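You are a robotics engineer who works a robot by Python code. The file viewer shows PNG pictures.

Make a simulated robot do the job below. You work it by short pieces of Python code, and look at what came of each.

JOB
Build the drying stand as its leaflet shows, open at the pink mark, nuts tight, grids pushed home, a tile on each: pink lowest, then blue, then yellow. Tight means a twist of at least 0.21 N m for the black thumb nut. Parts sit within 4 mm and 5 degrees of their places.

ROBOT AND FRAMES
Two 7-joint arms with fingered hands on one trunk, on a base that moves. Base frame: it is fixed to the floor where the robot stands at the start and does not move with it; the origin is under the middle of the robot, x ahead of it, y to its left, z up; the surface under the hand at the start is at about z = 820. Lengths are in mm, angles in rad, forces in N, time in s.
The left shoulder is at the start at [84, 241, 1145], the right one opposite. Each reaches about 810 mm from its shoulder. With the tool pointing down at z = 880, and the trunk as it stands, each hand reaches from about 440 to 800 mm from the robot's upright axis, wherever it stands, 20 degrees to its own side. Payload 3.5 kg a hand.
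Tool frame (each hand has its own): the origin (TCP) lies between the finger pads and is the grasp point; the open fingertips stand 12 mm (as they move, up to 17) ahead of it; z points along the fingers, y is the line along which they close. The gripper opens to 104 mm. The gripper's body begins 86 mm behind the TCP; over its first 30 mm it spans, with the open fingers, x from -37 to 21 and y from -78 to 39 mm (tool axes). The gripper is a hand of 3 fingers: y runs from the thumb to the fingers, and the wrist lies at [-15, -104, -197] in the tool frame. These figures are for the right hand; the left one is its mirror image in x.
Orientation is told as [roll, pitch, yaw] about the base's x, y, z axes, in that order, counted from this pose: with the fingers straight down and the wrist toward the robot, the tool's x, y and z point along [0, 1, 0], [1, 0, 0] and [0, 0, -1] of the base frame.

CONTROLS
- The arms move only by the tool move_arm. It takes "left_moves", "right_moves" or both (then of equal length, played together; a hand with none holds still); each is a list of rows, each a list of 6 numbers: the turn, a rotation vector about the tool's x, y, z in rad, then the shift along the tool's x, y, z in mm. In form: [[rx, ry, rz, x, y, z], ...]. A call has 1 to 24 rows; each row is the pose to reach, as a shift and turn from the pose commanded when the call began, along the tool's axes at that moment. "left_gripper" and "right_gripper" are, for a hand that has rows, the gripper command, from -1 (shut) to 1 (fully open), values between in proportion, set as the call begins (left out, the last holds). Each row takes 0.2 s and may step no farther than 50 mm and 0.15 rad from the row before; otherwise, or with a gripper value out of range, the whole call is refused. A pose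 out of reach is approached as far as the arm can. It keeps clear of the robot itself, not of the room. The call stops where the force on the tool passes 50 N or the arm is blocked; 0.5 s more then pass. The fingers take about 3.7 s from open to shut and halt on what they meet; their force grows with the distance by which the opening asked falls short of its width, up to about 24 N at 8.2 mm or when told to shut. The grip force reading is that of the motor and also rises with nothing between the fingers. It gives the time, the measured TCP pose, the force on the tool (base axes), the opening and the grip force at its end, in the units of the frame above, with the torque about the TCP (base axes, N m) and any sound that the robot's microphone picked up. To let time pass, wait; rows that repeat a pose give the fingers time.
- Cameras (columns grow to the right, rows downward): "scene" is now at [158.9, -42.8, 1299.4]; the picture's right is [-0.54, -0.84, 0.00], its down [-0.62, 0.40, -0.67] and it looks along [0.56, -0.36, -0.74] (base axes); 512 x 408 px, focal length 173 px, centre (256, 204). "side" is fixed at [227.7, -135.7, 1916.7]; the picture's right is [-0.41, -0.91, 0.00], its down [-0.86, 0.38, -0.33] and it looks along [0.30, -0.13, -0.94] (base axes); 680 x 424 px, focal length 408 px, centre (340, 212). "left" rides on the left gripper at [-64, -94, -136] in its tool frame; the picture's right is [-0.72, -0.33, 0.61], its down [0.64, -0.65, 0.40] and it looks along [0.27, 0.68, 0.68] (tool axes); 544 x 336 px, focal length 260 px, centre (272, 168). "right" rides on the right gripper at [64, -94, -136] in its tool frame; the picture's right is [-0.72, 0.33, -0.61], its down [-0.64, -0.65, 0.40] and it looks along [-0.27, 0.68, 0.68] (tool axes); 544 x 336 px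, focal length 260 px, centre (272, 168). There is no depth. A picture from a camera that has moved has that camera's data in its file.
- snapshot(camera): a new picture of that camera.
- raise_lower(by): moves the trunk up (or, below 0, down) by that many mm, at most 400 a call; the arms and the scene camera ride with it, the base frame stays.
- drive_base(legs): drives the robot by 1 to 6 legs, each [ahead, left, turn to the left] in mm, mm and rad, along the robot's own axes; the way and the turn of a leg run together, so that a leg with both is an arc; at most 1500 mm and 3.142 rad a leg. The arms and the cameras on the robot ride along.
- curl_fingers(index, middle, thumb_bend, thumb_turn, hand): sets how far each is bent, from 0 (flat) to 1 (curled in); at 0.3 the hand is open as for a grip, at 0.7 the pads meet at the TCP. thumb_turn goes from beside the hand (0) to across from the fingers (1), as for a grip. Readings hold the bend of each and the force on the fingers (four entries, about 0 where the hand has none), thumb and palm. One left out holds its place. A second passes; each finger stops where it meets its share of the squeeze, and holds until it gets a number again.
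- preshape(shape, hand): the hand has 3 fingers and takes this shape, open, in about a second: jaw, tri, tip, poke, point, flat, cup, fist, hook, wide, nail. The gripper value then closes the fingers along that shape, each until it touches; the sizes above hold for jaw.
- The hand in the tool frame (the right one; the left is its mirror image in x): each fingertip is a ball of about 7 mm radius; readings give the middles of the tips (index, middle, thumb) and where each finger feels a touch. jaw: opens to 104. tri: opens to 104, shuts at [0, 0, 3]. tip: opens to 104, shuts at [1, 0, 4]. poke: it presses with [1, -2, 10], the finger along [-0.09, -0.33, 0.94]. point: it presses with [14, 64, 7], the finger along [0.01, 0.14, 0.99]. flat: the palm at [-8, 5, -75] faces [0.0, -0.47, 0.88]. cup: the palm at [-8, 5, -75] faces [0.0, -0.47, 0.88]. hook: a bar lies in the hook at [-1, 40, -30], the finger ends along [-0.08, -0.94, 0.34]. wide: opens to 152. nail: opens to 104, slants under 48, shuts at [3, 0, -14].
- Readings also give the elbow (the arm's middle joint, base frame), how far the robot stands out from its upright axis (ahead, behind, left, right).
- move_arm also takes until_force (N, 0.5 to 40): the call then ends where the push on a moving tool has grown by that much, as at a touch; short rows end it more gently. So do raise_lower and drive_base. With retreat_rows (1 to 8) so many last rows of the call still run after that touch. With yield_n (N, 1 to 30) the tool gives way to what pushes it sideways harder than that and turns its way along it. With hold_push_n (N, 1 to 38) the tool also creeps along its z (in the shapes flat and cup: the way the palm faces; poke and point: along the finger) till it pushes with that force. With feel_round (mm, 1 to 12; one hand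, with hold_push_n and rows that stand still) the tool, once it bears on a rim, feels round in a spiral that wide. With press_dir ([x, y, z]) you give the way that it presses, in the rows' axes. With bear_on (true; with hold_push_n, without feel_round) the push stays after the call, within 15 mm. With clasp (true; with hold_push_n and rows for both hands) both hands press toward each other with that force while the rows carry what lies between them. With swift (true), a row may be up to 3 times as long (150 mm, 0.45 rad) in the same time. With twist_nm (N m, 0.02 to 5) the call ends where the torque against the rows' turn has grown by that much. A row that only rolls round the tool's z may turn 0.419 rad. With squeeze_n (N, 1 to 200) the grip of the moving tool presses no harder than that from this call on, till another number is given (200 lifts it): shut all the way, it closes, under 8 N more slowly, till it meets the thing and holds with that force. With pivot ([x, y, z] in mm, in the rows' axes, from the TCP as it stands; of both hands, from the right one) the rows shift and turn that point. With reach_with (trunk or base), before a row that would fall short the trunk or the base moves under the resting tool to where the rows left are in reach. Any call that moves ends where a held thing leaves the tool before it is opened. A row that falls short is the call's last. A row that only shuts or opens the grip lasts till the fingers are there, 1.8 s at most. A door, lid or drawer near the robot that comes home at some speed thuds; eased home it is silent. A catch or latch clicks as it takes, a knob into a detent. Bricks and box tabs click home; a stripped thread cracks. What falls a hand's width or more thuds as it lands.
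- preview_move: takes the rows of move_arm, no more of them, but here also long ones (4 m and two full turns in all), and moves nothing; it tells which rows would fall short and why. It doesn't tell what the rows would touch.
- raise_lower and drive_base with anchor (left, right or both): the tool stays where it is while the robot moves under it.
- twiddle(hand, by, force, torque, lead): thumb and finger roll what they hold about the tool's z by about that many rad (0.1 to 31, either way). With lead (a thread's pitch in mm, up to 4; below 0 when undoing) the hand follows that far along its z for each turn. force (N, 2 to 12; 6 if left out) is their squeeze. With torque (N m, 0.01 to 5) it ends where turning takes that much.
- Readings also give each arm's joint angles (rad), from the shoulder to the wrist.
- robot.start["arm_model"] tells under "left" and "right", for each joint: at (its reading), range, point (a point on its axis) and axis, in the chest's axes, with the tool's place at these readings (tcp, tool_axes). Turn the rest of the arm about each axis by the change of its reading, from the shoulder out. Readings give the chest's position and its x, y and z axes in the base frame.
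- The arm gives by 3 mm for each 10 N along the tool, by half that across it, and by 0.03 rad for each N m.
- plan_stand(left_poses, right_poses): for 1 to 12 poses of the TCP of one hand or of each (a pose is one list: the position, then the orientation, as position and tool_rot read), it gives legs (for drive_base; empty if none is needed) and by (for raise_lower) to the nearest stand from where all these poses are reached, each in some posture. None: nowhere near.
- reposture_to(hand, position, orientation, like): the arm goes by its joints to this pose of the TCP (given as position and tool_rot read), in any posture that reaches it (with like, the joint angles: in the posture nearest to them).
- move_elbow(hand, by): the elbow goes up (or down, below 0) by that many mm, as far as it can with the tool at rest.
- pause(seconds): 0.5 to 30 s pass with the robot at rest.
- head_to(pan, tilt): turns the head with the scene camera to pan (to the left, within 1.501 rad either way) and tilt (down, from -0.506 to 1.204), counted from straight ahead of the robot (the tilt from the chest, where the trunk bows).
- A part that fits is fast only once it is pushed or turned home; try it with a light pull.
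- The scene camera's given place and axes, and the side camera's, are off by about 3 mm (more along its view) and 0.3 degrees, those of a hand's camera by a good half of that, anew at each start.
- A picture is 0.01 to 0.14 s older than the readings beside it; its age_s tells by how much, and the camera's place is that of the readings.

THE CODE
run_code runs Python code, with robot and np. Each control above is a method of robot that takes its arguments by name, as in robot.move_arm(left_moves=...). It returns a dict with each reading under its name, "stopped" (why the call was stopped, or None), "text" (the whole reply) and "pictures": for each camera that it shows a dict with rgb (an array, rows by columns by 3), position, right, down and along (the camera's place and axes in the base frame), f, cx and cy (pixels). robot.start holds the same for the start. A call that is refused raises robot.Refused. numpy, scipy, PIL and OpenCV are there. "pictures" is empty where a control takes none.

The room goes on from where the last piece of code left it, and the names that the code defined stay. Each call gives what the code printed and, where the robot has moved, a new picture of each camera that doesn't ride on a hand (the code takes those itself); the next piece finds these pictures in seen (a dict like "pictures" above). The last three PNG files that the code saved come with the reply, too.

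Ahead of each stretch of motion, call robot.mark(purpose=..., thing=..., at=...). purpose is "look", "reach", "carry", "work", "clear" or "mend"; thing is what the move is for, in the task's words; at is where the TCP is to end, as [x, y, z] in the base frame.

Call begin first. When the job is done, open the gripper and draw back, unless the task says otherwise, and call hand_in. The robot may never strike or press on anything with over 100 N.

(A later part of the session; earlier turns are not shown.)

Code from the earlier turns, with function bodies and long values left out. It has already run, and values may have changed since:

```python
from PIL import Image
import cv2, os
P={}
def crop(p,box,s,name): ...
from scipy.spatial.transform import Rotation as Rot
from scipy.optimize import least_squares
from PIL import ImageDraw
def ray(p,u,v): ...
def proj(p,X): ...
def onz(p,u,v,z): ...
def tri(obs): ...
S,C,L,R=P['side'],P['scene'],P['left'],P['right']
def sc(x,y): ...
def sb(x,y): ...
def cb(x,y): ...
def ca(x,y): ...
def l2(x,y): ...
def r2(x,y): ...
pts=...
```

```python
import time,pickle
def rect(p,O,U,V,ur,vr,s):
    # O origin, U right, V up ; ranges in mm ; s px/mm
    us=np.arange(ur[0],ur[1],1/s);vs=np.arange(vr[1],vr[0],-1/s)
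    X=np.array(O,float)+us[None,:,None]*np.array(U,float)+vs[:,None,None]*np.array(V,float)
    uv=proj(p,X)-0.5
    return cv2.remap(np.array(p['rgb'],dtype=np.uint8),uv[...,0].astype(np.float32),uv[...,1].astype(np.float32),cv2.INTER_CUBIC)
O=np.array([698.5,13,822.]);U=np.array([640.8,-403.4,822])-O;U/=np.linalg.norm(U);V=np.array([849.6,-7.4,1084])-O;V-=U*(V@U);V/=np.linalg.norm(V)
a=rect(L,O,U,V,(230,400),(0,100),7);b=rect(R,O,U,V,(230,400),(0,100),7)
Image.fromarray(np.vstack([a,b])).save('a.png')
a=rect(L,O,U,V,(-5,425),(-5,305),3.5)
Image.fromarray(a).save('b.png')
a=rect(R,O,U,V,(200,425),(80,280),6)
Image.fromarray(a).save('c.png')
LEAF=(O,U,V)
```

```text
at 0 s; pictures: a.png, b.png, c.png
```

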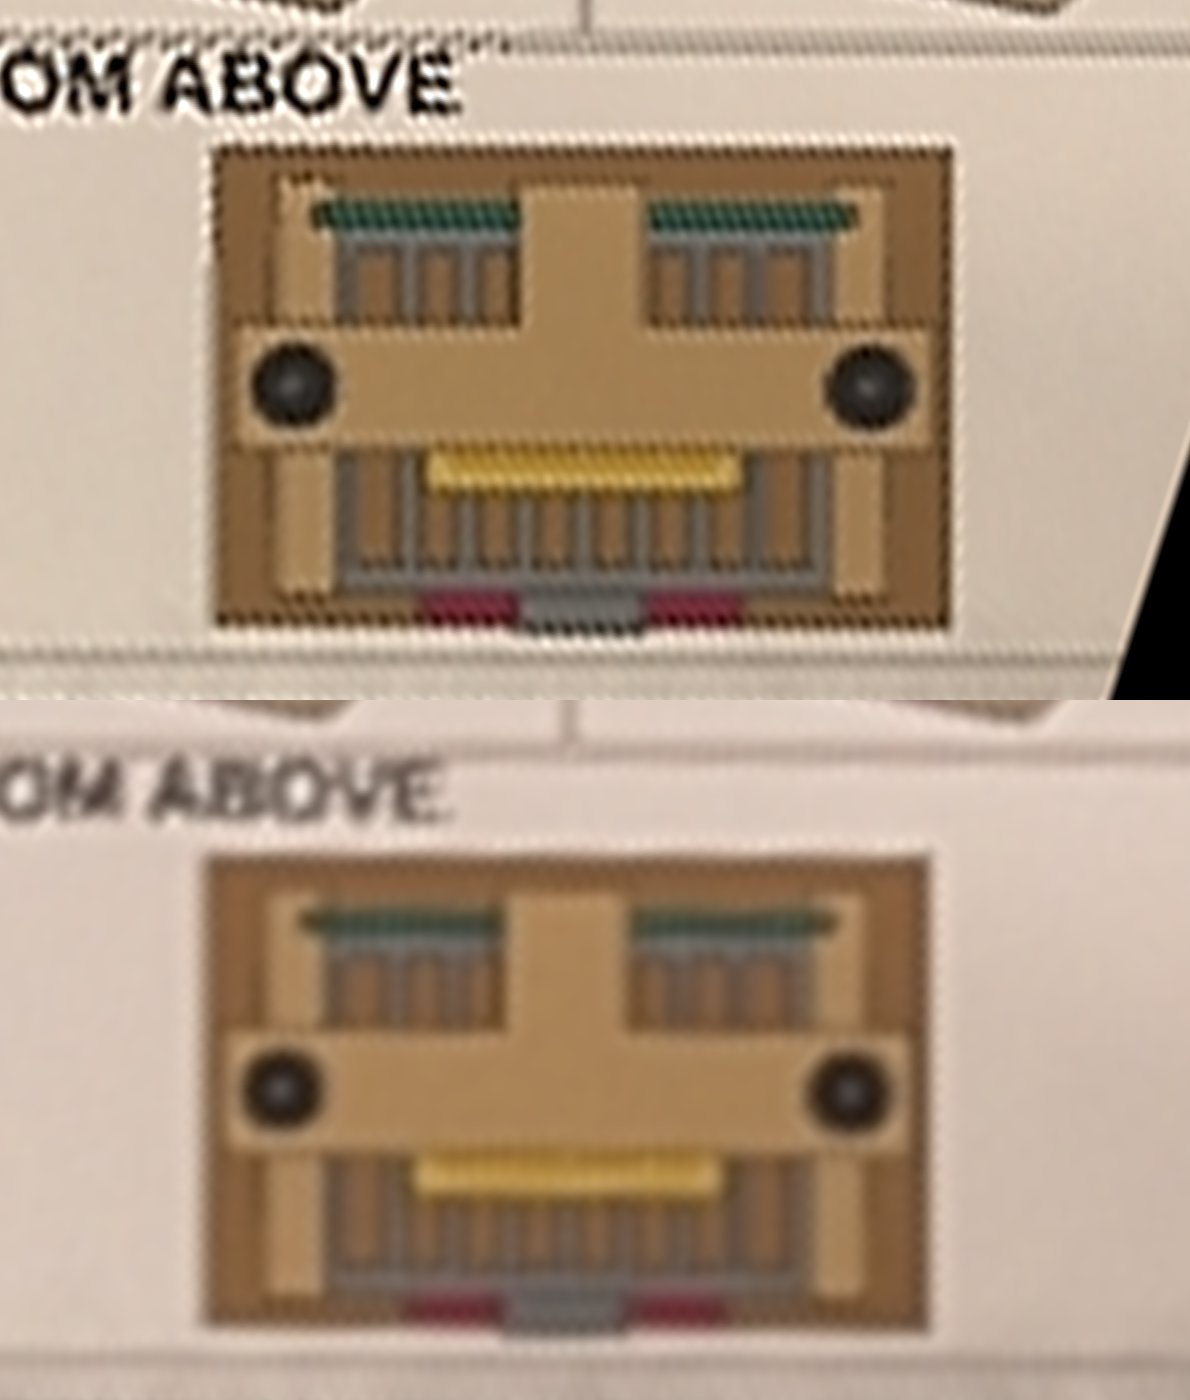

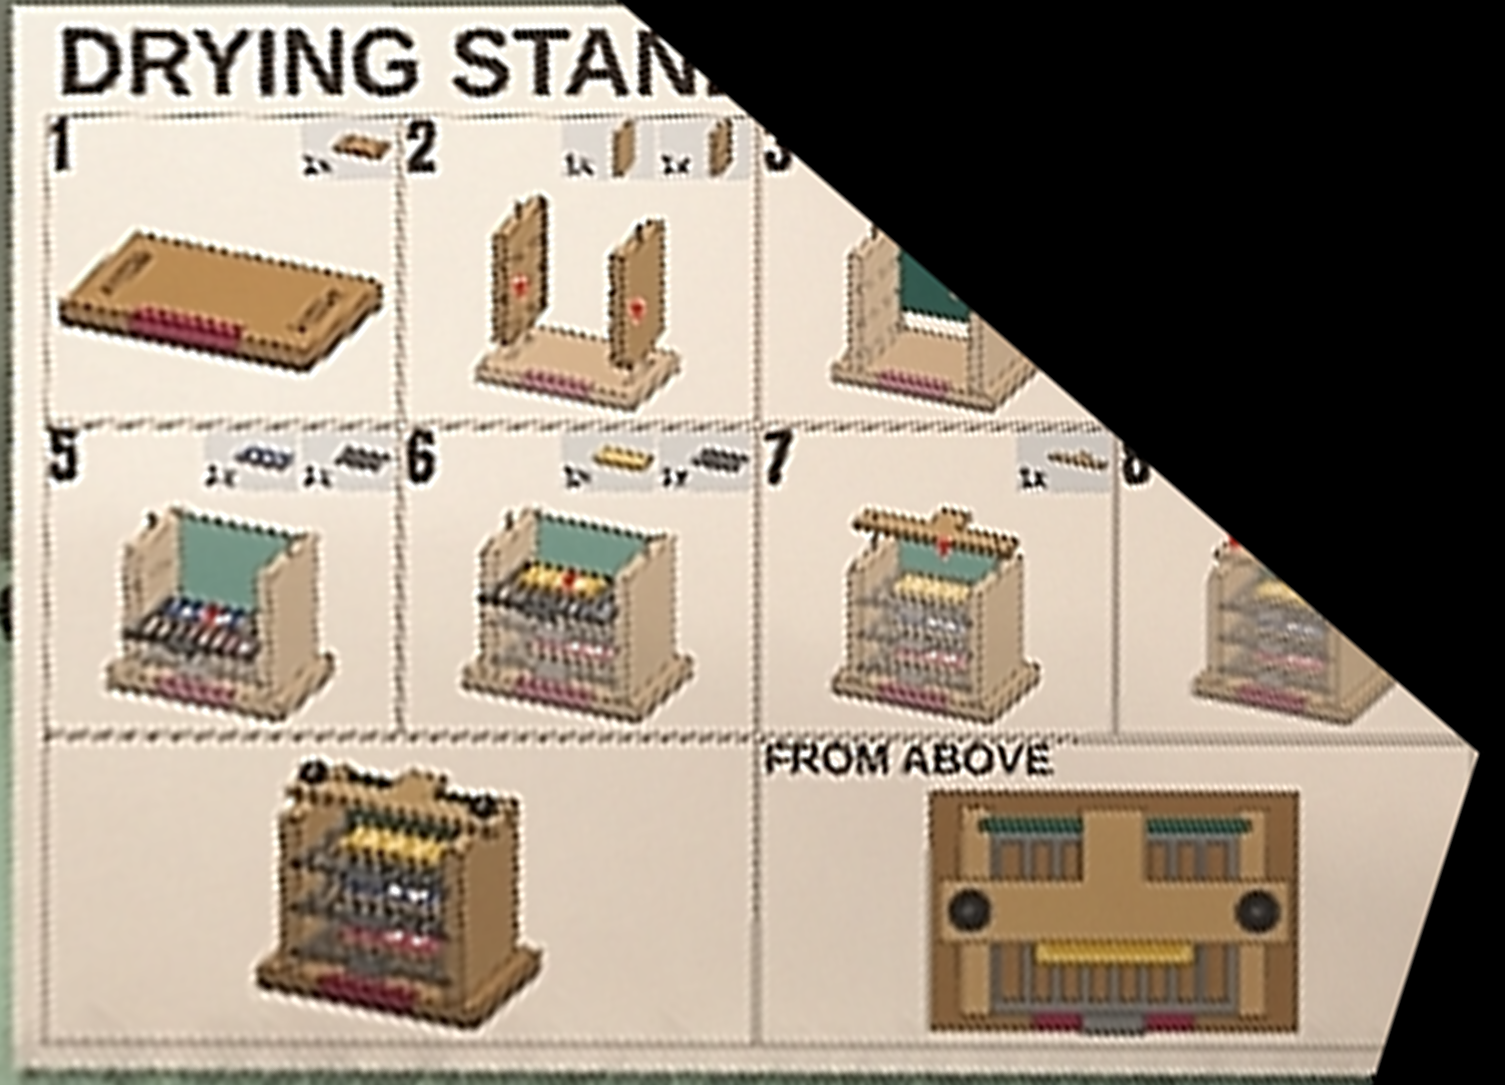

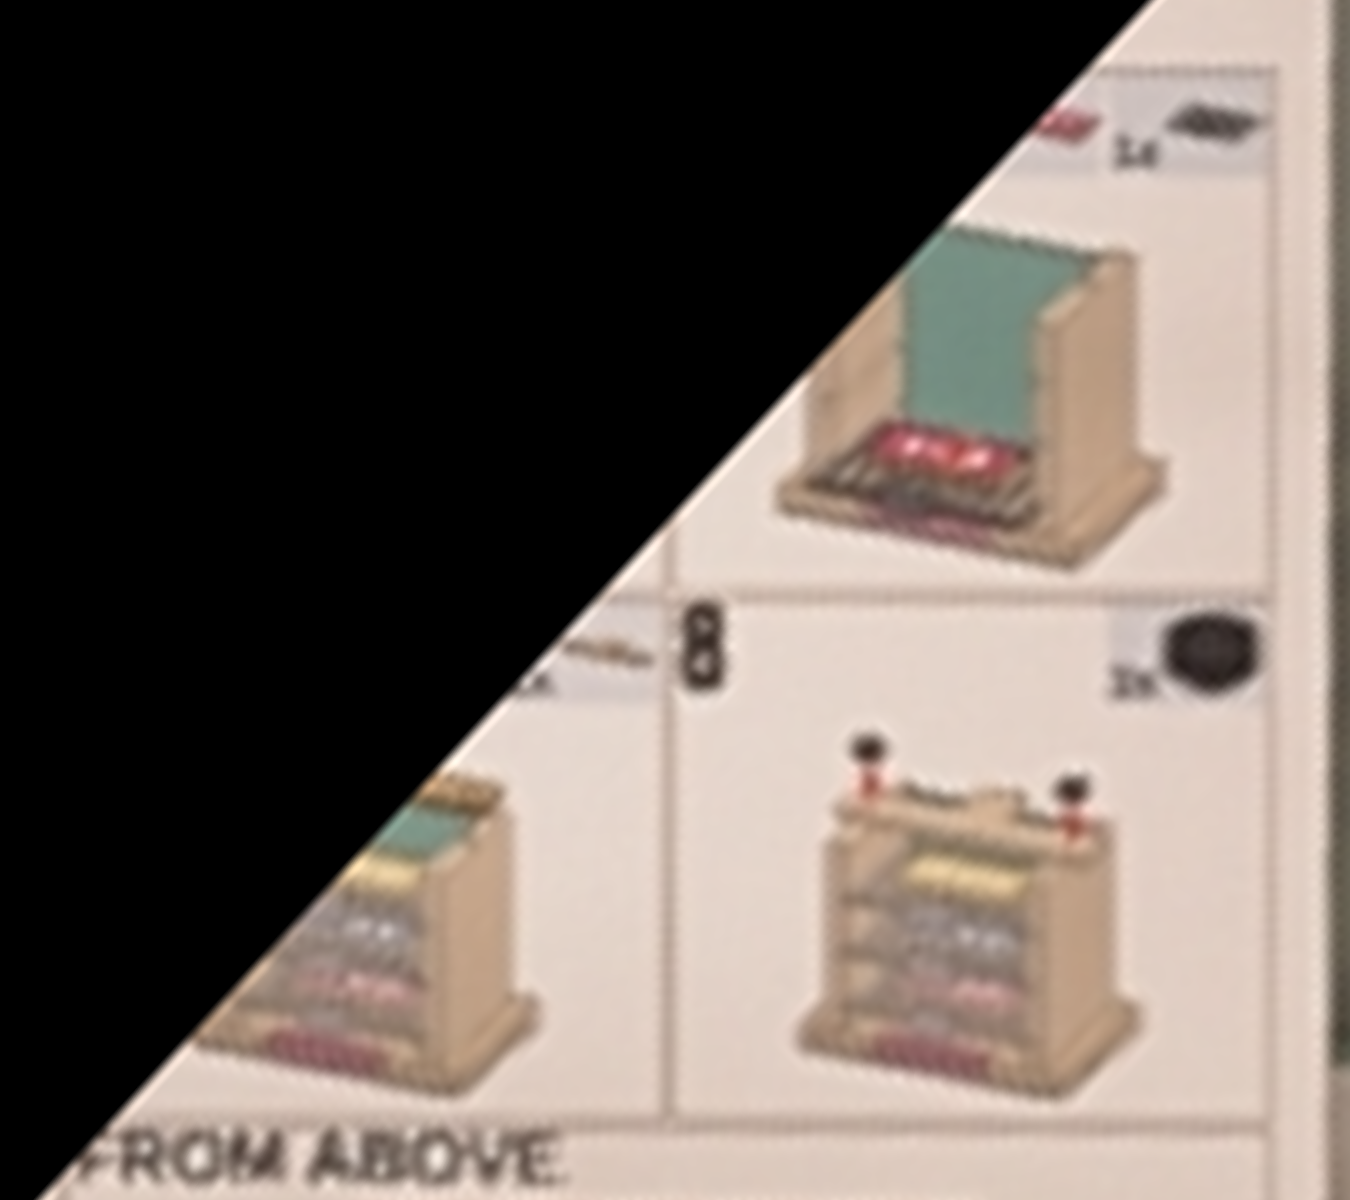

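```python
def frame(yaw):
    F=np.array([np.cos(yaw),np.sin(yaw),0]);Rr=np.array([np.sin(yaw),-np.cos(yaw),0]);return Rr,F
def gridimg(a,ur,vr,s,step=20):
    im=Image.fromarray(a);d=ImageDraw.Draw(im)
    for u in range(int(np.ceil(ur[0]/step))*step,int(ur[1]),step):
        d.text(((u-ur[0])*s+2,2),str(u),fill=(0,0,255))
        for v in range(int(np.ceil(vr[0]/step))*step,int(vr[1]),step):
            x,y=(u-ur[0])*s,(vr[1]-v)*s
            d.line([x-4,y,x+4,y],fill=(0,0,255));d.line([x,y-4,x,y+4],fill=(0,0,255))
    for v in range(int(np.ceil(vr[0]/step))*step,int(vr[1]),step): d.text((2,(vr[1]-v)*s),str(v),fill=(0,0,255))
    return np.array(im)
def ortho(ps,O,yaw,ur,vr,s,name,step=20,stack='v'):
    U,V=frame(yaw)
    ims=[gridimg(rect(p,O,U,V,ur,vr,s),ur,vr,s,step) for p in ps]
    Image.fromarray((np.vstack if stack=='v' else np.hstack)(ims)).save(name)
ortho([S,R],[430.5,-292,838],np.radians(-14),(-130,130),(-90,90),4,'a.png')
ortho([S,L],[500,-70,830],np.radians(-8),(-130,130),(-140,170),3,'b.png',stack='h')
crop(L,(370,200,544,336),8,'c.png')
```

```text
at 0 s; pictures: a.png, b.png, c.png
```

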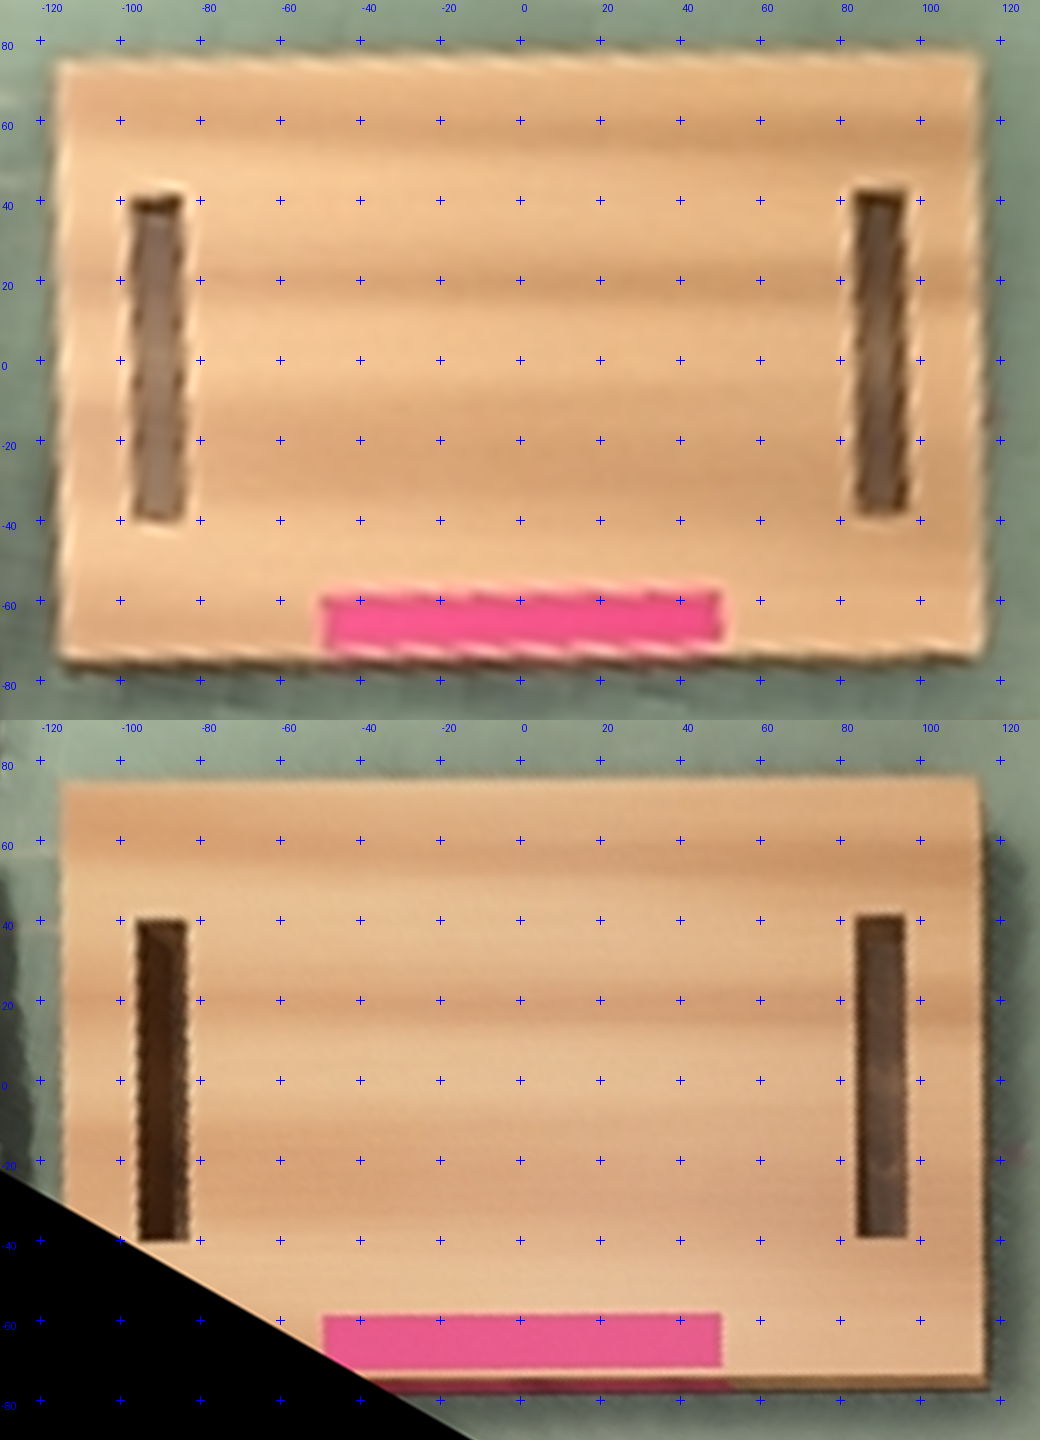

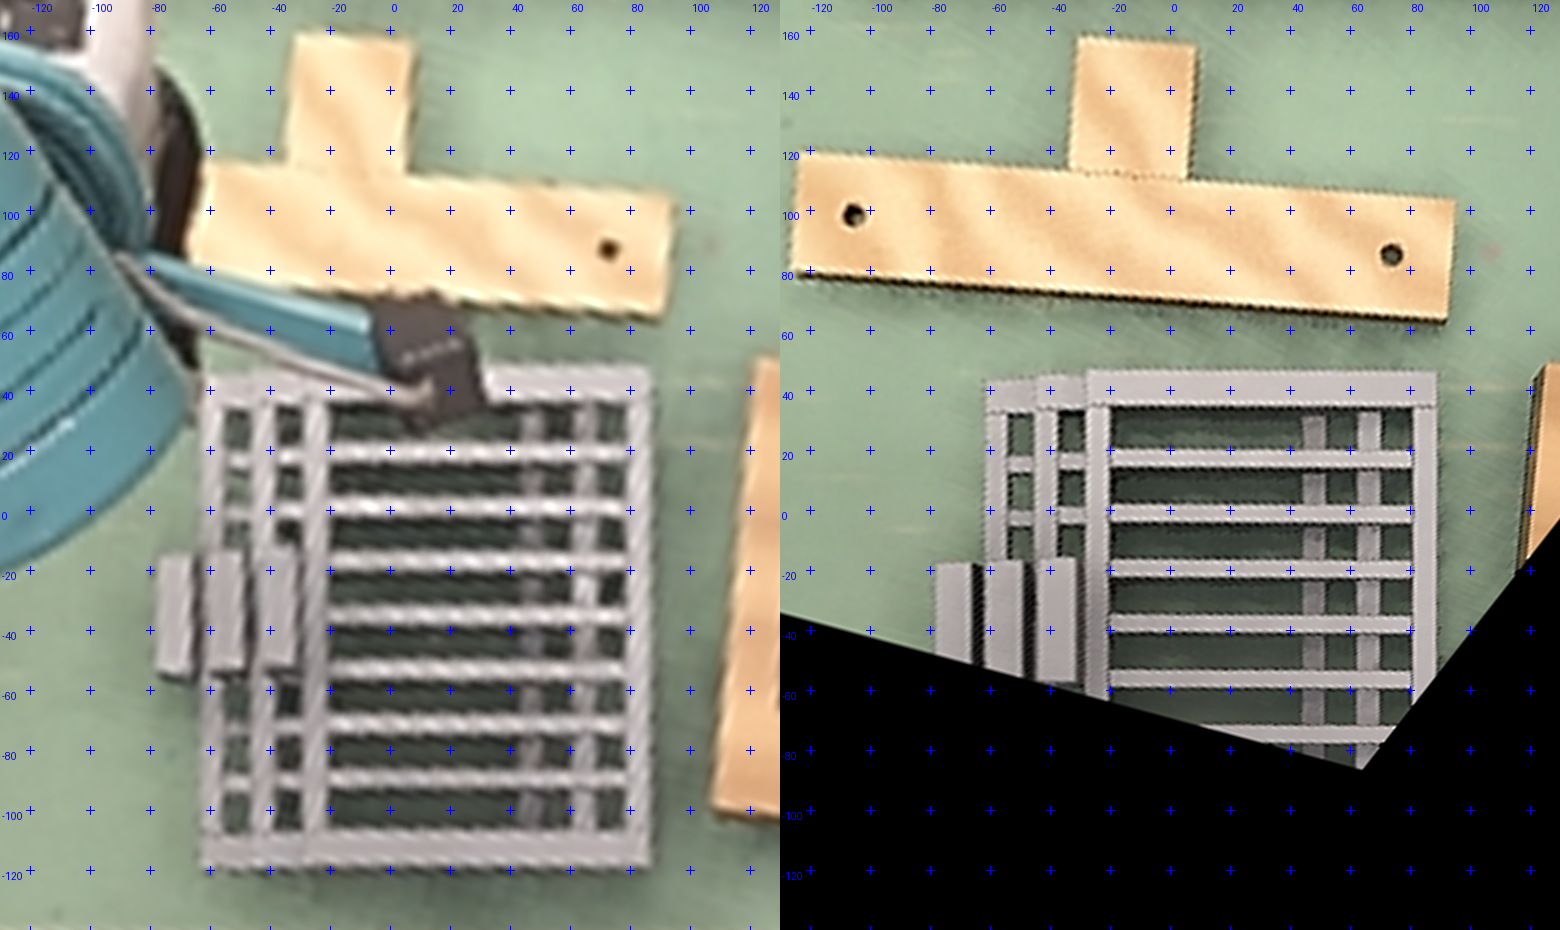

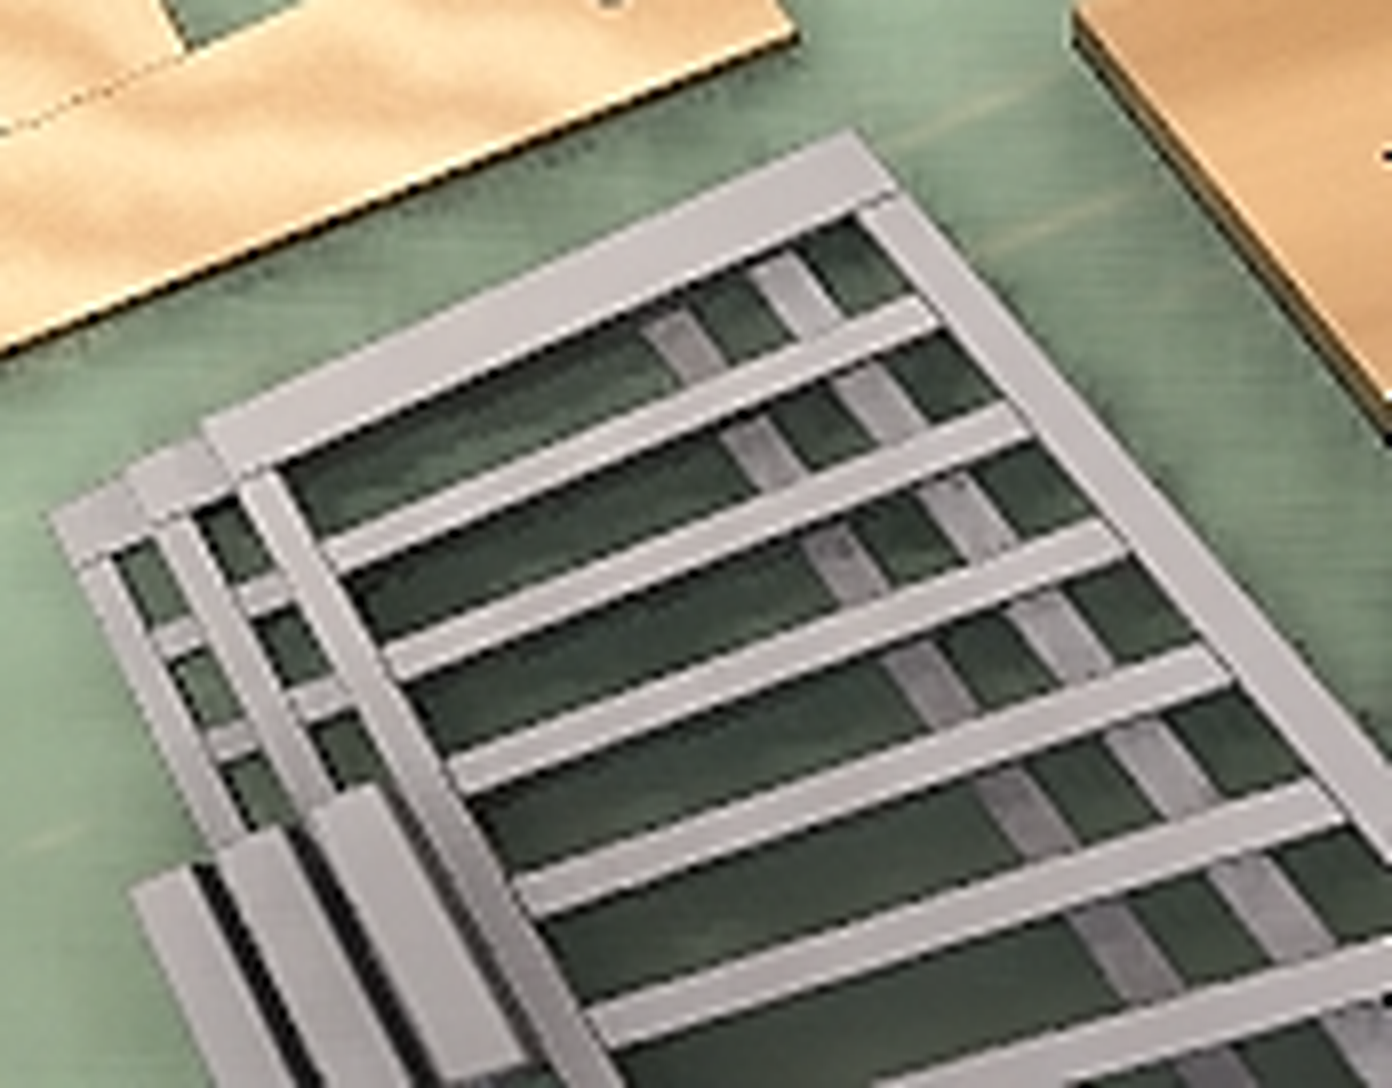

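```python
from scipy.ndimage import map_coordinates
def corr(p,c):
    # c: 3 shifts (cam axes, mm), 3 turns (cam axes, deg)
    M=np.stack([p['right'],p['down'],p['along']],1)
    u,_,vt=np.linalg.svd(M);M=u@vt
    M2=M@Rot.from_rotvec(np.radians(c[3:6])).as_matrix()
    q=dict(p);q['position']=np.array(p['position'])+M@np.array(c[:3]);q['right'],q['down'],q['along']=M2.T
    return q
def samp(p,uv):
    im=p.get('_f')
    if im is None: im=p['_f']=np.array(p['rgb'],float)
    return np.stack([map_coordinates(im[...,k],[uv[...,1]-.5,uv[...,0]-.5],order=1,mode='nearest') for k in range(3)],-1)
def edgepts(p,A,B,w=2.0,trim=1.5,chunk=8,thr=6):
    a,b=proj(p,A),proj(p,B);Ln=np.linalg.norm(b-a)
    if Ln<2*trim+1 or (np.array(A)-p['position'])@p['along']<10 or (np.array(B)-p['position'])@p['along']<10: return np.zeros((0,2))
    t=(b-a)/Ln;n=np.array([-t[1],t[0]]);H,W=p['rgb'].shape[:2]
    k=max(1,int(round((Ln-2*trim)/chunk)));es=np.linspace(trim,Ln-trim,k+1);out=[]
    os_=np.arange(-w-1.5,w+1.51,0.1)
    for i in range(k):
        ss=np.linspace(es[i],es[i+1],12);c=a+t*ss.mean()
        uv=a+ss[:,None,None]*t+os_[None,:,None]*n
        if uv[...,0].min()<0 or uv[...,1].min()<0 or uv[...,0].max()>W or uv[...,1].max()>H: continue
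        pr=samp(p,uv).mean(0)
        g=np.linalg.norm(pr[10:]-pr[:-10],axis=1);o=os_[5:-5]
        m=np.abs(o)<=w;j=np.argmax(np.where(m,g*np.exp(-(o/w)**2*0.4),0))
        while 0<j<len(g)-1 and max(g[j-1],g[j+1])>g[j]: j+= 1 if g[j+1]>g[j-1] else -1
        if g[j]<thr or abs(o[j])>w: continue
        lo,hi=max(0,j-6),min(len(g),j+7);ww=np.clip(g[lo:hi]-0.7*g[j],0,None)
        out.append(c+n*(ww@o[lo:hi]/ww.sum()))
    return np.array(out).reshape(-1,2)
def lres(p,A,B,pts):
    a,b=proj(p,A),proj(p,B);t=(b-a)/np.linalg.norm(b-a)
    return (pts-a)@np.array([-t[1],t[0]])
def pose(x,y,z,yaw,rx=0,ry=0):
    # local: x right, y forward(back of stand), z up; yaw in deg of the forward axis
    U,V=frame(np.radians(yaw));T=np.eye(4);T[:3,:3]=np.stack([U,V,[0,0,1]],1)@Rot.from_rotvec(np.radians([rx,ry,0])).as_matrix();T[:3,3]=[x,y,z];return T
def tf(T,X): return np.array(X,float)@T[:3,:3].T+T[:3,3]
def rectE(x0,x1,y0,y1,z): return [((x0,y0,z),(x1,y0,z)),((x1,y0,z),(x1,y1,z)),((x1,y1,z),(x0,y1,z)),((x0,y1,z),(x0,y0,z))]
def boxE(x0,x1,y0,y1,z0,z1): return rectE(x0,x1,y0,y1,z0)+rectE(x0,x1,y0,y1,z1)+[((x,y,z0),(x,y,z1)) for x in(x0,x1) for y in (y0,y1)]
def overlay(p,edges,box,s,name=None,pts=None,col=(255,0,0)):
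    im=Image.fromarray(np.array(p['rgb'],dtype=np.uint8)).crop(box);im=im.resize((int(im.width*s),int(im.height*s)),Image.BICUBIC);d=ImageDraw.Draw(im)
    for A,B in edges:
        if (np.array(A)-p['position'])@p['along']<5 or (np.array(B)-p['position'])@p['along']<5: continue
        a,b=(proj(p,A)-box[:2])*s,(proj(p,B)-box[:2])*s;d.line([*a,*b],fill=col)
    if pts is not None:
        for q in pts:
            x,y=(np.array(q)-box[:2])*s;d.ellipse([x-2,y-2,x+2,y+2],fill=(0,0,255))
    st=10 if s>=5 else (20 if s>=3 else 50)
    for u in range(-(-box[0]//st)*st,box[2],st): d.line([(u-box[0])*s,0,(u-box[0])*s,6],fill=(0,0,255));d.text(((u-box[0])*s+2,4),str(u),fill=(0,0,255))
    for v in range(-(-box[1]//st)*st,box[3],st): d.line([0,(v-box[1])*s,6,(v-box[1])*s],fill=(0,0,255));d.text((8,(v-box[1])*s-5),str(v),fill=(0,0,255))
    if name: im.save(name)
    return im
CAL={c:np.zeros(6) for c in P}
SIG={'scene':np.array([3,3,5,.3,.3,.3]),'side':np.array([3,3,5,.3,.3,.3]),'left':np.array([1.7,1.7,2.8,.17,.17,.17]),'right':np.array([1.7,1.7,2.8,.17,.17,.17])}
for c in P: P[c]['cam']=c
P0=dict(P)
def cp(p): return corr(p,CAL[p['cam']])
# first: point bundle for the cameras
cams=list(CAL)
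keys=[k for k in pts if k not in('small',)]
X0=np.array([tri(pts[k])[0] for k in keys])
def f(x):
    cc={c:x[6*i:6*i+6] for i,c in enumerate(cams)};X=x[24:].reshape(-1,3);r=[cc[c]/SIG[c] for c in cams]
    Q={c:corr(P0[c],cc[c]) for c in cams}
    for k,Xi in zip(keys,X):
        for p,u,v in pts[k]: r.append((proj(Q[p['cam']],Xi)-[u,v])/0.35)
    return np.concatenate(r)
s=least_squares(f,np.r_[np.zeros(24),X0.ravel()],loss='soft_l1')
np.set_printoptions(precision=2)
for i,c in enumerate(cams): CAL[c]=s.x[6*i:6*i+6];print(c,CAL[c])
for k in keys: print(k,*tri([(cp(p),u,v) for p,u,v in pts[k]]))
print('table corner',onz(cp(C),255+1118/9,100+912/9,820),'edge',onz(cp(S),190+390/6,150+1075/6,820),onz(cp(S),190+1440/6,150+770/6,820))
print('leg foot',onz(cp(C),311,275,0),onz(cp(S),430,290,0))
print('wall',onz(cp(S),360,80+250/7,820),onz(cp(S),175,70+550/6,820))
```

```text
scene [ 0.3   2.5   0.95 -0.14  0.38  0.27]
side [-0.5   1.07  1.66 -0.04  0.08 -0.  ]
left [-0.26 -0.22  0.44  0.02 -0.05  0.09]
right [ 0.89 -0.09 -0.46  0.09 -0.05 -0.11]
base BL [ 530.43 -198.76  837.43] [0.32, 0.66, 0.47, 1.21]
base BR [ 473.42 -420.45  842.32] [0.52, 0.42, 0.33]
base FR [ 329.7  -386.36  841.06] [0.35, 0.14, 0.26]
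base FL [ 384.34 -163.11  833.04] [0.22, 0.26]
bar hole R [ 576.26 -154.64  825.63] [0.4, 0.13, 0.07, 0.38]
bar hole L [614.71  23.25 825.79] [0.19, 0.08]
nut R [ 377.29 -513.47  835.02] [0.09, 0.12, 0.06]
nut L [874.89  33.07 830.65] [0.13, 0.26]
panelL top front L [ 580.54 -519.6   996.37] [0.14, 0.24]
panelL top front R [ 577.93 -536.64  998.14] [0.11, 0.2]
panelL top back L [ 708.64 -536.39  997.31] [0.06, 0.1]
panelR top front L [ 563.7  -631.33  996.8 ] [0.12, 0.22]
panelR top front R [ 561.53 -646.97  998.79] [0.01, 0.03]
panelR top back L [ 690.61 -648.16  999.42] [0.06, 0.11]
back TL [ 746.4  -525.22  980.89] [0.14, 0.35, 0.11]
back TR [ 723.76 -690.58  980.51] [0.32, 0.63]
pink [ 574.31 -455.2   824.46] [0.21, 0.39, 0.3]
yellow [ 492.87 -617.64  827.74] [0.02, 0.03]
grid top far R [ 533.66 -162.18  829.98] [0.45, 0.4, 0.4, 0.22]
grid top near R [ 368.81 -139.61  834.12] [0.03, 0.04]
leaf BR [ 636.54 -402.9   823.97] [0.24, 0.42, 0.35]
leaf BL [703.5   14.34 816.92] [0.37, 0.14]
leaf TR [ 786.2  -423.49 1083.16] [0.15, 0.31, 0.25]
leaf TL [ 844.37   -8.61 1087.76] [0.16, 0.11]
table corner [ 269.72 -672.59  820.  ] edge [370.97  39.94 820.  ] [ 302.8 -435.7  820. ]
leg foot [ 315.17 -634.47    0.  ] [ 311.03 -635.03    0.  ]
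wall [ 837.32 -476.96  820.  ] [918.36  91.44 820.  ]
at 0 s; pictures: none, as the robot has not moved
```

```python
# generic parameter store + edge bundle
PAR=dict(bx=430,by=-292,bz=838,byaw=-13.6,bw=230,bd=150,sw=13,sl=81,sx=90,
 tx=595.5,ty=-65.7,tz=826,tyaw=-12.2,tl=220,tw=40,
 gx=459,gy=-94,gz=832,gyaw=-98,gw=167,gd=116,
 px=574.3,py=-455.2,pyaw=90+15,yx=492.9,yy=-617.6,yyaw=10,ux=362,uy=-590,uyaw=20,tiz=826,til=96,tiw=48)
def Tbase(q): return pose(q['bx'],q['by'],q['bz'],q['byaw'])
def TE(T,E): return [(tf(T,a),tf(T,b)) for a,b in E]
def m_base(q):
    E=rectE(-q['bw']/2,q['bw']/2,-q['bd']/2,q['bd']/2,0)
    for s_ in(-1,1): E+=rectE(s_*q['sx']-q['sw']/2,s_*q['sx']+q['sw']/2,-q['sl']/2,q['sl']/2,0)
    return TE(Tbase(q),E)
def m_bar(q):
    l,w=q['tl']/2,q['tw']/2
    E=[((-l,-w,0),(l,-w,0)),((l,-w,0),(l,w,0)),((l,w,0),(22,w,0)),((-22,w,0),(-l,w,0)),((-l,w,0),(-l,-w,0)),((20,w,0),(20,65,0)),((-20,w,0),(-20,65,0))]
    return TE(pose(q['tx'],q['ty'],q['tz'],q['tyaw']),E)
def m_grid(q): return TE(pose(q['gx'],q['gy'],q['gz'],q['gyaw']),rectE(-q['gw']/2,q['gw']/2,-q['gd']/2,q['gd']/2,0))
def m_tile(k): return lambda q: TE(pose(q[k+'x'],q[k+'y'],q['tiz'],q[k+'yaw']),rectE(-q['til']/2,q['til']/2,-q['tiw']/2,q['tiw']/2,0))
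for nm,cs,pp in [('pink',[(100,713),(192,645),(345,825),(250,893)],sb),('yellow',[(530,805),(722,676),(802,768)],sb),('blue',[(832,745),(935,785),(848,922),(740,872)],ca)]:
    print(nm,[onz(cp(pp(*c)[0]),*pp(*c)[1:],826) for c in cs])
E=m_base(PAR)+m_bar(PAR)+m_grid(PAR)+m_tile('p')(PAR)+m_tile('y')(PAR)+m_tile('u')(PAR)
overlay(cp(S),E,(220,160,500,330),5,'a.png')
```

```text
pink [array([ 616.32, -419.36,  826.  ]), array([ 628.51, -467.91,  826.  ]), array([ 530.58, -489.35,  826.  ]), array([ 519.97, -440.58,  826.  ])]
yellow [array([ 507.48, -562.69,  826.  ]), array([ 525.79, -663.44,  826.  ]), array([ 476.24, -672.93,  826.  ])]
blue [array([ 399.78, -653.6 ,  826.  ]), array([ 357.33, -669.34,  826.  ]), array([ 326.02, -566.58,  826.  ]), array([ 369.3 , -552.69,  826.  ])]
at 0 s; pictures: a.png
```

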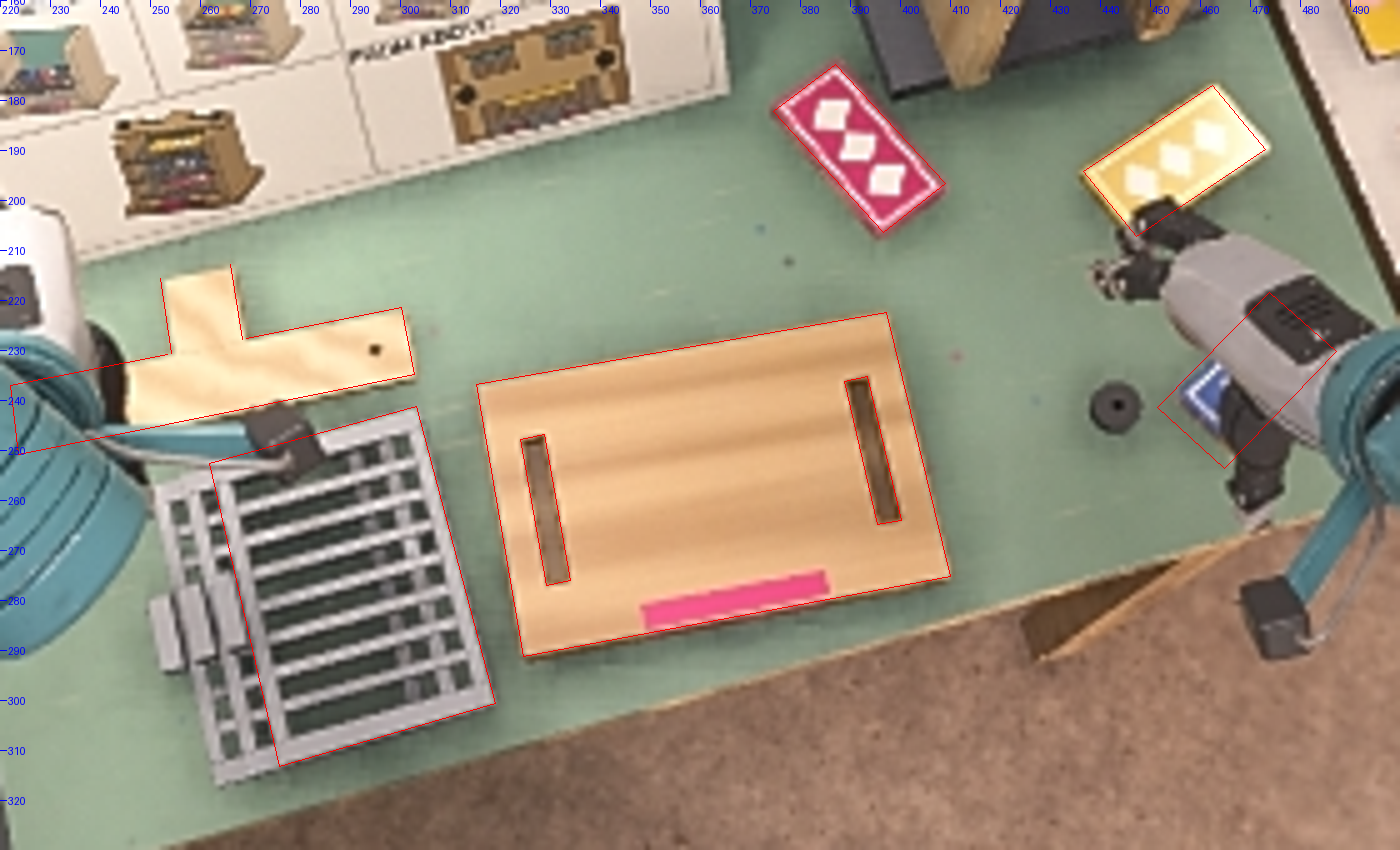

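```python
PAR.update(ux=363,uy=-610,uyaw=17,til=100,tiw=50,pyaw=103.5,yx=491.8,yy=-617.8,px=574,py=-454.3)
def collect(p,model,idx=None,w=1.5,**kw):
    E=model(PAR);q=cp(p);samp(p,np.zeros((1,2)));q['_f']=p['_f'];out=[]
    for i in (range(len(E)) if idx is None else idx):
        e=edgepts(q,*E[i],w=w,**kw)
        if len(e): out.append((i,e))
    return (p,model,out)
def bundle(obs,free,cal=(),pobs=(),prior={},sig=0.25,jit=False,quiet=False):
    cal=list(cal);n=len(free)
    pics=[]
    for o in list(obs)+list(pobs):
        if not any(o[0] is p for p in pics): pics.append(o[0])
    jp=[p for p in pics if jit and p['cam']!='side']
    JS=np.array([.25,.25,.25,.06,.06,.06])
    def f(x):
        q=dict(PAR);q.update(zip(free,x[:n]));cc=dict(CAL);r=[]
        for i,c in enumerate(cal): cc[c]=x[n+6*i:n+6*i+6];r.append(cc[c]/SIG[c])
        J={id(p):x[n+6*len(cal)+6*i:n+6*len(cal)+6*i+6] for i,p in enumerate(jp)}
        for v in J.values(): r.append(v/JS)
        Q={id(p):corr(p,cc[p['cam']]+J.get(id(p),0)) for p in pics};cache={}
        for k,(m,s_) in prior.items(): r.append([(q[k]-m)/s_])
        for p,model,es in obs:
            if id(model) not in cache: cache[id(model)]=model(q)
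            E=cache[id(model)]
            for i,e in es: r.append(lres(Q[id(p)],*E[i],e)/sig/max(1,len(e)/3)**.5)
        for p,fn,uv in pobs: r.append((proj(Q[id(p)],fn(q))-uv)/0.4)
        return np.concatenate(r)
    x0=np.concatenate([[PAR[k] for k in free]]+[CAL[c] for c in cal]+[np.zeros(6*len(jp))])
    s=least_squares(f,x0,loss='cauchy',f_scale=1.5,x_scale='jac',max_nfev=60)
    sd=np.sqrt(np.diag(np.linalg.pinv(s.jac.T@s.jac)))
    PAR.update(zip(free,map(float,s.x[:n])))
    for i,c in enumerate(cal): CAL[c]=s.x[n+6*i:n+6*i+6]
    if not quiet:
        print('  '.join(f'{k}={PAR[k]:.2f}±{e:.2f}' for k,e in zip(free,sd)),'| med',np.median(np.abs(s.fun)).round(2))
        for c in cal: print(c,CAL[c])
    return s
mp,my,mu=m_tile('p'),m_tile('y'),m_tile('u')
POBS=[];PF=[]
for k in ['nut R','nut L','back TL','back TR','leaf TR','leaf TL']+[k for k in pts if k.startswith('panel')]:
    X=tri([(cp(p),u,v) for p,u,v in pts[k]])[0]
    for j in range(3): PAR[k+str(j)]=X[j];PF.append(k+str(j))
    for p,u,v in pts[k]: POBS.append((p,(lambda q,k=k:np.array([q[k+'0'],q[k+'1'],q[k+'2']])),np.array([u,v])))
F0=['bx','by','bz','byaw','bw','bd','sw','sl','sx','tx','ty','tz','tyaw','tl','tw','gx','gy','gz','gyaw','gw','gd','px','py','pyaw','yx','yy','yyaw','ux','uy','uyaw','tiz','til','tiw']
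for it in range(2):
    OBS0=[collect(S,m_base,[1,2,3]+list(range(4,12))),collect(R,m_base),collect(C,m_base,[0,1,2,3]),collect(L,m_base,[2,3]),
      collect(L,m_bar),collect(S,m_bar,[1,2,5,6]),collect(C,m_bar),collect(R,m_bar,[0,1,2]),
      collect(S,m_grid,[1,2]),collect(L,m_grid,[2,3]),collect(C,m_grid,[2,3]),collect(R,m_grid,[2,3]),
      collect(S,mp),collect(R,mp,[0,1]),collect(S,my,[1,2,3]),collect(C,my,[1,2]),collect(C,mu),collect(R,my,[2])]
    bundle(OBS0,F0+PF,cal=cams,pobs=POBS,prior={'gd':(116,.5)},quiet=it==0)
```

```text
bx=430.88±2.27  by=-291.73±1.46  bz=837.54±3.38  byaw=-13.53±0.15  bw=231.24±1.18  bd=150.58±0.82  sw=12.85±0.19  sl=81.32±0.56  sx=90.42±0.47  tx=596.56±2.79  ty=-65.00±1.72  tz=823.86±3.50  tyaw=-12.30±0.17  tl=221.59±1.23  tw=40.48±0.30  gx=460.27±2.31  gy=-92.80±1.51  gz=833.08±3.43  gyaw=-98.17±0.21  gw=166.55±0.98  gd=116.00±0.50  px=574.37±3.06  py=-455.82±1.94  pyaw=102.28±0.48  yx=497.11±2.79  yy=-618.85±2.61  yyaw=10.25±0.68  ux=363.69±2.52  uy=-606.76±3.21  uyaw=17.14±1.33  tiz=824.74±3.79  til=100.33±1.03  tiw=44.66±0.54  nut R0=378.94±2.63  nut R1=-515.65±2.61  nut R2=828.73±5.36  nut L0=879.65±5.21  nut L1=35.06±2.58  nut L2=827.52±5.31  back TL0=749.56±3.90  back TL1=-526.25±2.33  back TL2=979.76±3.35  back TR0=727.63±4.28  back TR1=-693.46±3.80  back TR2=977.15±4.43  leaf TR0=788.96±3.81  leaf TR1=-423.74±1.94  leaf TR2=1083.00±2.79  leaf TL0=850.63±4.38  leaf TL1=-6.56±2.10  leaf TL2=1083.49±3.18  panelL top front L0=583.55±3.16  panelL top front L1=-521.15±2.60  panelL top front L2=993.46±3.72  panelL top front R0=581.04±3.16  panelL top front R1=-538.34±2.67  panelL top front R2=995.07±3.73  panelL top back L0=712.58±3.86  panelL top back L1=-538.06±2.78  panelL top back L2=994.27±3.95  panelR top front L0=566.71±3.19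  panelR top front L1=-633.59±3.15  panelR top front L2=993.66±3.85  panelR top front R0=564.66±3.19  panelR top front R1=-649.41±3.21  panelR top front R2=995.46±3.84  panelR top back L0=694.51±3.89  panelR top back L1=-650.57±3.38  panelR top back L2=996.18±4.08 | med 0.15
scene [ 0.39  2.81  1.73 -0.17  0.25  0.3 ]
side [ 0.06  0.06 -0.89 -0.02 -0.01 -0.  ]
left [-0.02  0.08  3.1  -0.03 -0.06  0.08]
right [ 0.99 -0.15 -2.07  0.04 -0.03 -0.09]
at 0 s; pictures: none, as the robot has not moved
```

```python
PRI={'gd':(116,.5),'sx':(90,.05),'bw':(230,.2),'bd':(150,.2),'tl':(220,.3),'tiw':(50,.01),'til':(100,.01)}
OBS0=[o for o in OBS0 if o[1] not in (mp,mu)]
F0=[k for k in F0 if k[0] not in 'pu']
bundle(OBS0,F0+PF,cal=cams,pobs=POBS,prior=PRI)
g=lambda k:np.array([PAR[k+str(j)] for j in range(3)])
U,V=frame(np.radians(-8))
O=g('panelR top front L')
ims=[gridimg(rect(cp(p),O,-V,[0,0,1],(-150,30),(-190,30),4),(-150,30),(-190,30),4) for p in (S,C)]
Image.fromarray(np.hstack(ims)).save('a.png')
d=np.radians
B=np.array([430.5,-291.7,0]);Ub,Vb=frame(d(-13.5))
def st(u,v,z): return list(B+u*Ub+v*Vb+[0,0,z])
A_=[[645,-536,980,0,0,d(82)],[628,-648,980,0,0,d(82)],[628,-648,1030,0,0,d(82)],st(-87,0,985)+[0,0,d(76.5)],st(87,0,985)+[0,0,d(76.5)],[737,-608,960,0,0,d(-8)],[737,-608,1170,0,0,d(-8)],st(0,54,1170)+[0,0,d(-13.5)],st(0,54,985)+[0,0,d(-13.5)]]
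print(robot.plan_stand(right_poses=A_)['text'])
B_=[[468,-30,840,0,0,d(-8)],[473,4,832,0,0,d(-8)],st(0,-195,870)+[0,0,d(76.5)],st(0,-70,870)+[0,0,d(76.5)],st(0,-195,970)+[0,0,d(76.5)],[574,-455,830,0,0,d(102-180)],[495,-617,830,0,0,d(10)],[363,-607,830,0,0,d(17)],st(0,0,880)+[0,0,d(-13.5)],st(0,0,1050)+[0,0,d(-13.5)]]
print(robot.plan_stand(right_poses=B_)['text'])
print(robot.plan_stand(right_poses=B_[:5])['text'])
print(robot.plan_stand(left_poses=[[877,34,830,0,0,0]])['text'])
```

```text
bx=429.70±1.98  by=-291.51±1.46  bz=840.63±1.97  byaw=-13.53±0.15  bw=230.06±0.18  bd=149.93±0.18  sw=12.79±0.18  sl=80.92±0.39  sx=90.00±0.05  tx=594.44±1.99  ty=-66.08±1.53  tz=827.17±2.04  tyaw=-12.28±0.17  tl=220.08±0.29  tw=40.25±0.23  gx=459.02±1.95  gy=-93.29±1.48  gz=836.28±2.02  gyaw=-98.18±0.21  gw=165.64±0.54  gd=116.00±0.50  yx=492.61±2.44  yy=-617.54±1.86  yyaw=10.27±0.70  tiz=828.33±2.66  til=100.00±0.01  tiw=50.00±0.01  nut R0=377.83±2.47  nut R1=-514.12±2.14  nut R2=832.36±4.42  nut L0=876.31±3.91  nut L1=33.37±2.22  nut L2=830.58±4.47  back TL0=746.85±2.84  back TL1=-524.95±1.90  back TL2=982.11±2.65  back TR0=724.75±3.36  back TR1=-691.26±3.05  back TR2=980.01±3.82  leaf TR0=786.12±2.59  leaf TR1=-422.93±1.76  leaf TR2=1084.87±2.32  leaf TL0=848.02±2.84  leaf TL1=-7.65±1.78  leaf TL2=1084.63±2.54  panelL top front L0=581.58±2.58  panelL top front L1=-519.83±2.22  panelL top front L2=995.95±3.12  panelL top front R0=579.07±2.58  panelL top front R1=-536.93±2.24  panelL top front R2=997.57±3.13  panelL top back L0=709.90±2.92  panelL top back L1=-536.66±2.37  panelL top back L2=996.86±3.35  panelR top front L0=564.75±2.67  panelR top front L1=-631.71±2.50  panelR top front L2=996.26±3.25  panelR top front R0=562.69±2.66  panelR top front R1=-647.44±2.51  panelR top front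 R2=998.07±3.24  panelR top back L0=691.85±3.02  panelR top back L1=-648.59±2.70  panelR top back L2=998.88±3.49 | med 0.16
scene [ 0.6   2.22  1.71 -0.13  0.3   0.3 ]
side [-0.42  0.53  1.1  -0.03  0.04  0.01]
left [ 0.32  0.06  1.88 -0.03 -0.03  0.06]
right [ 1.15 -0.57 -3.14  0.09 -0.04 -0.06]
legs: [[75.0, -375.0, 0.0], [0.0, 0.0, 0.262]]
by: 100.0
legs: [[0.0, 75.0, 0.0], [0.0, 0.0, -0.262]]
by: -200.0
legs: [[-75.0, 0.0, 0.0]]
by: 0.0
legs: [[225.0, 0.0, 0.0], [0.0, 0.0, -0.262]]
by: 0.0
at 0 s; pictures: scene, side, a.png
```

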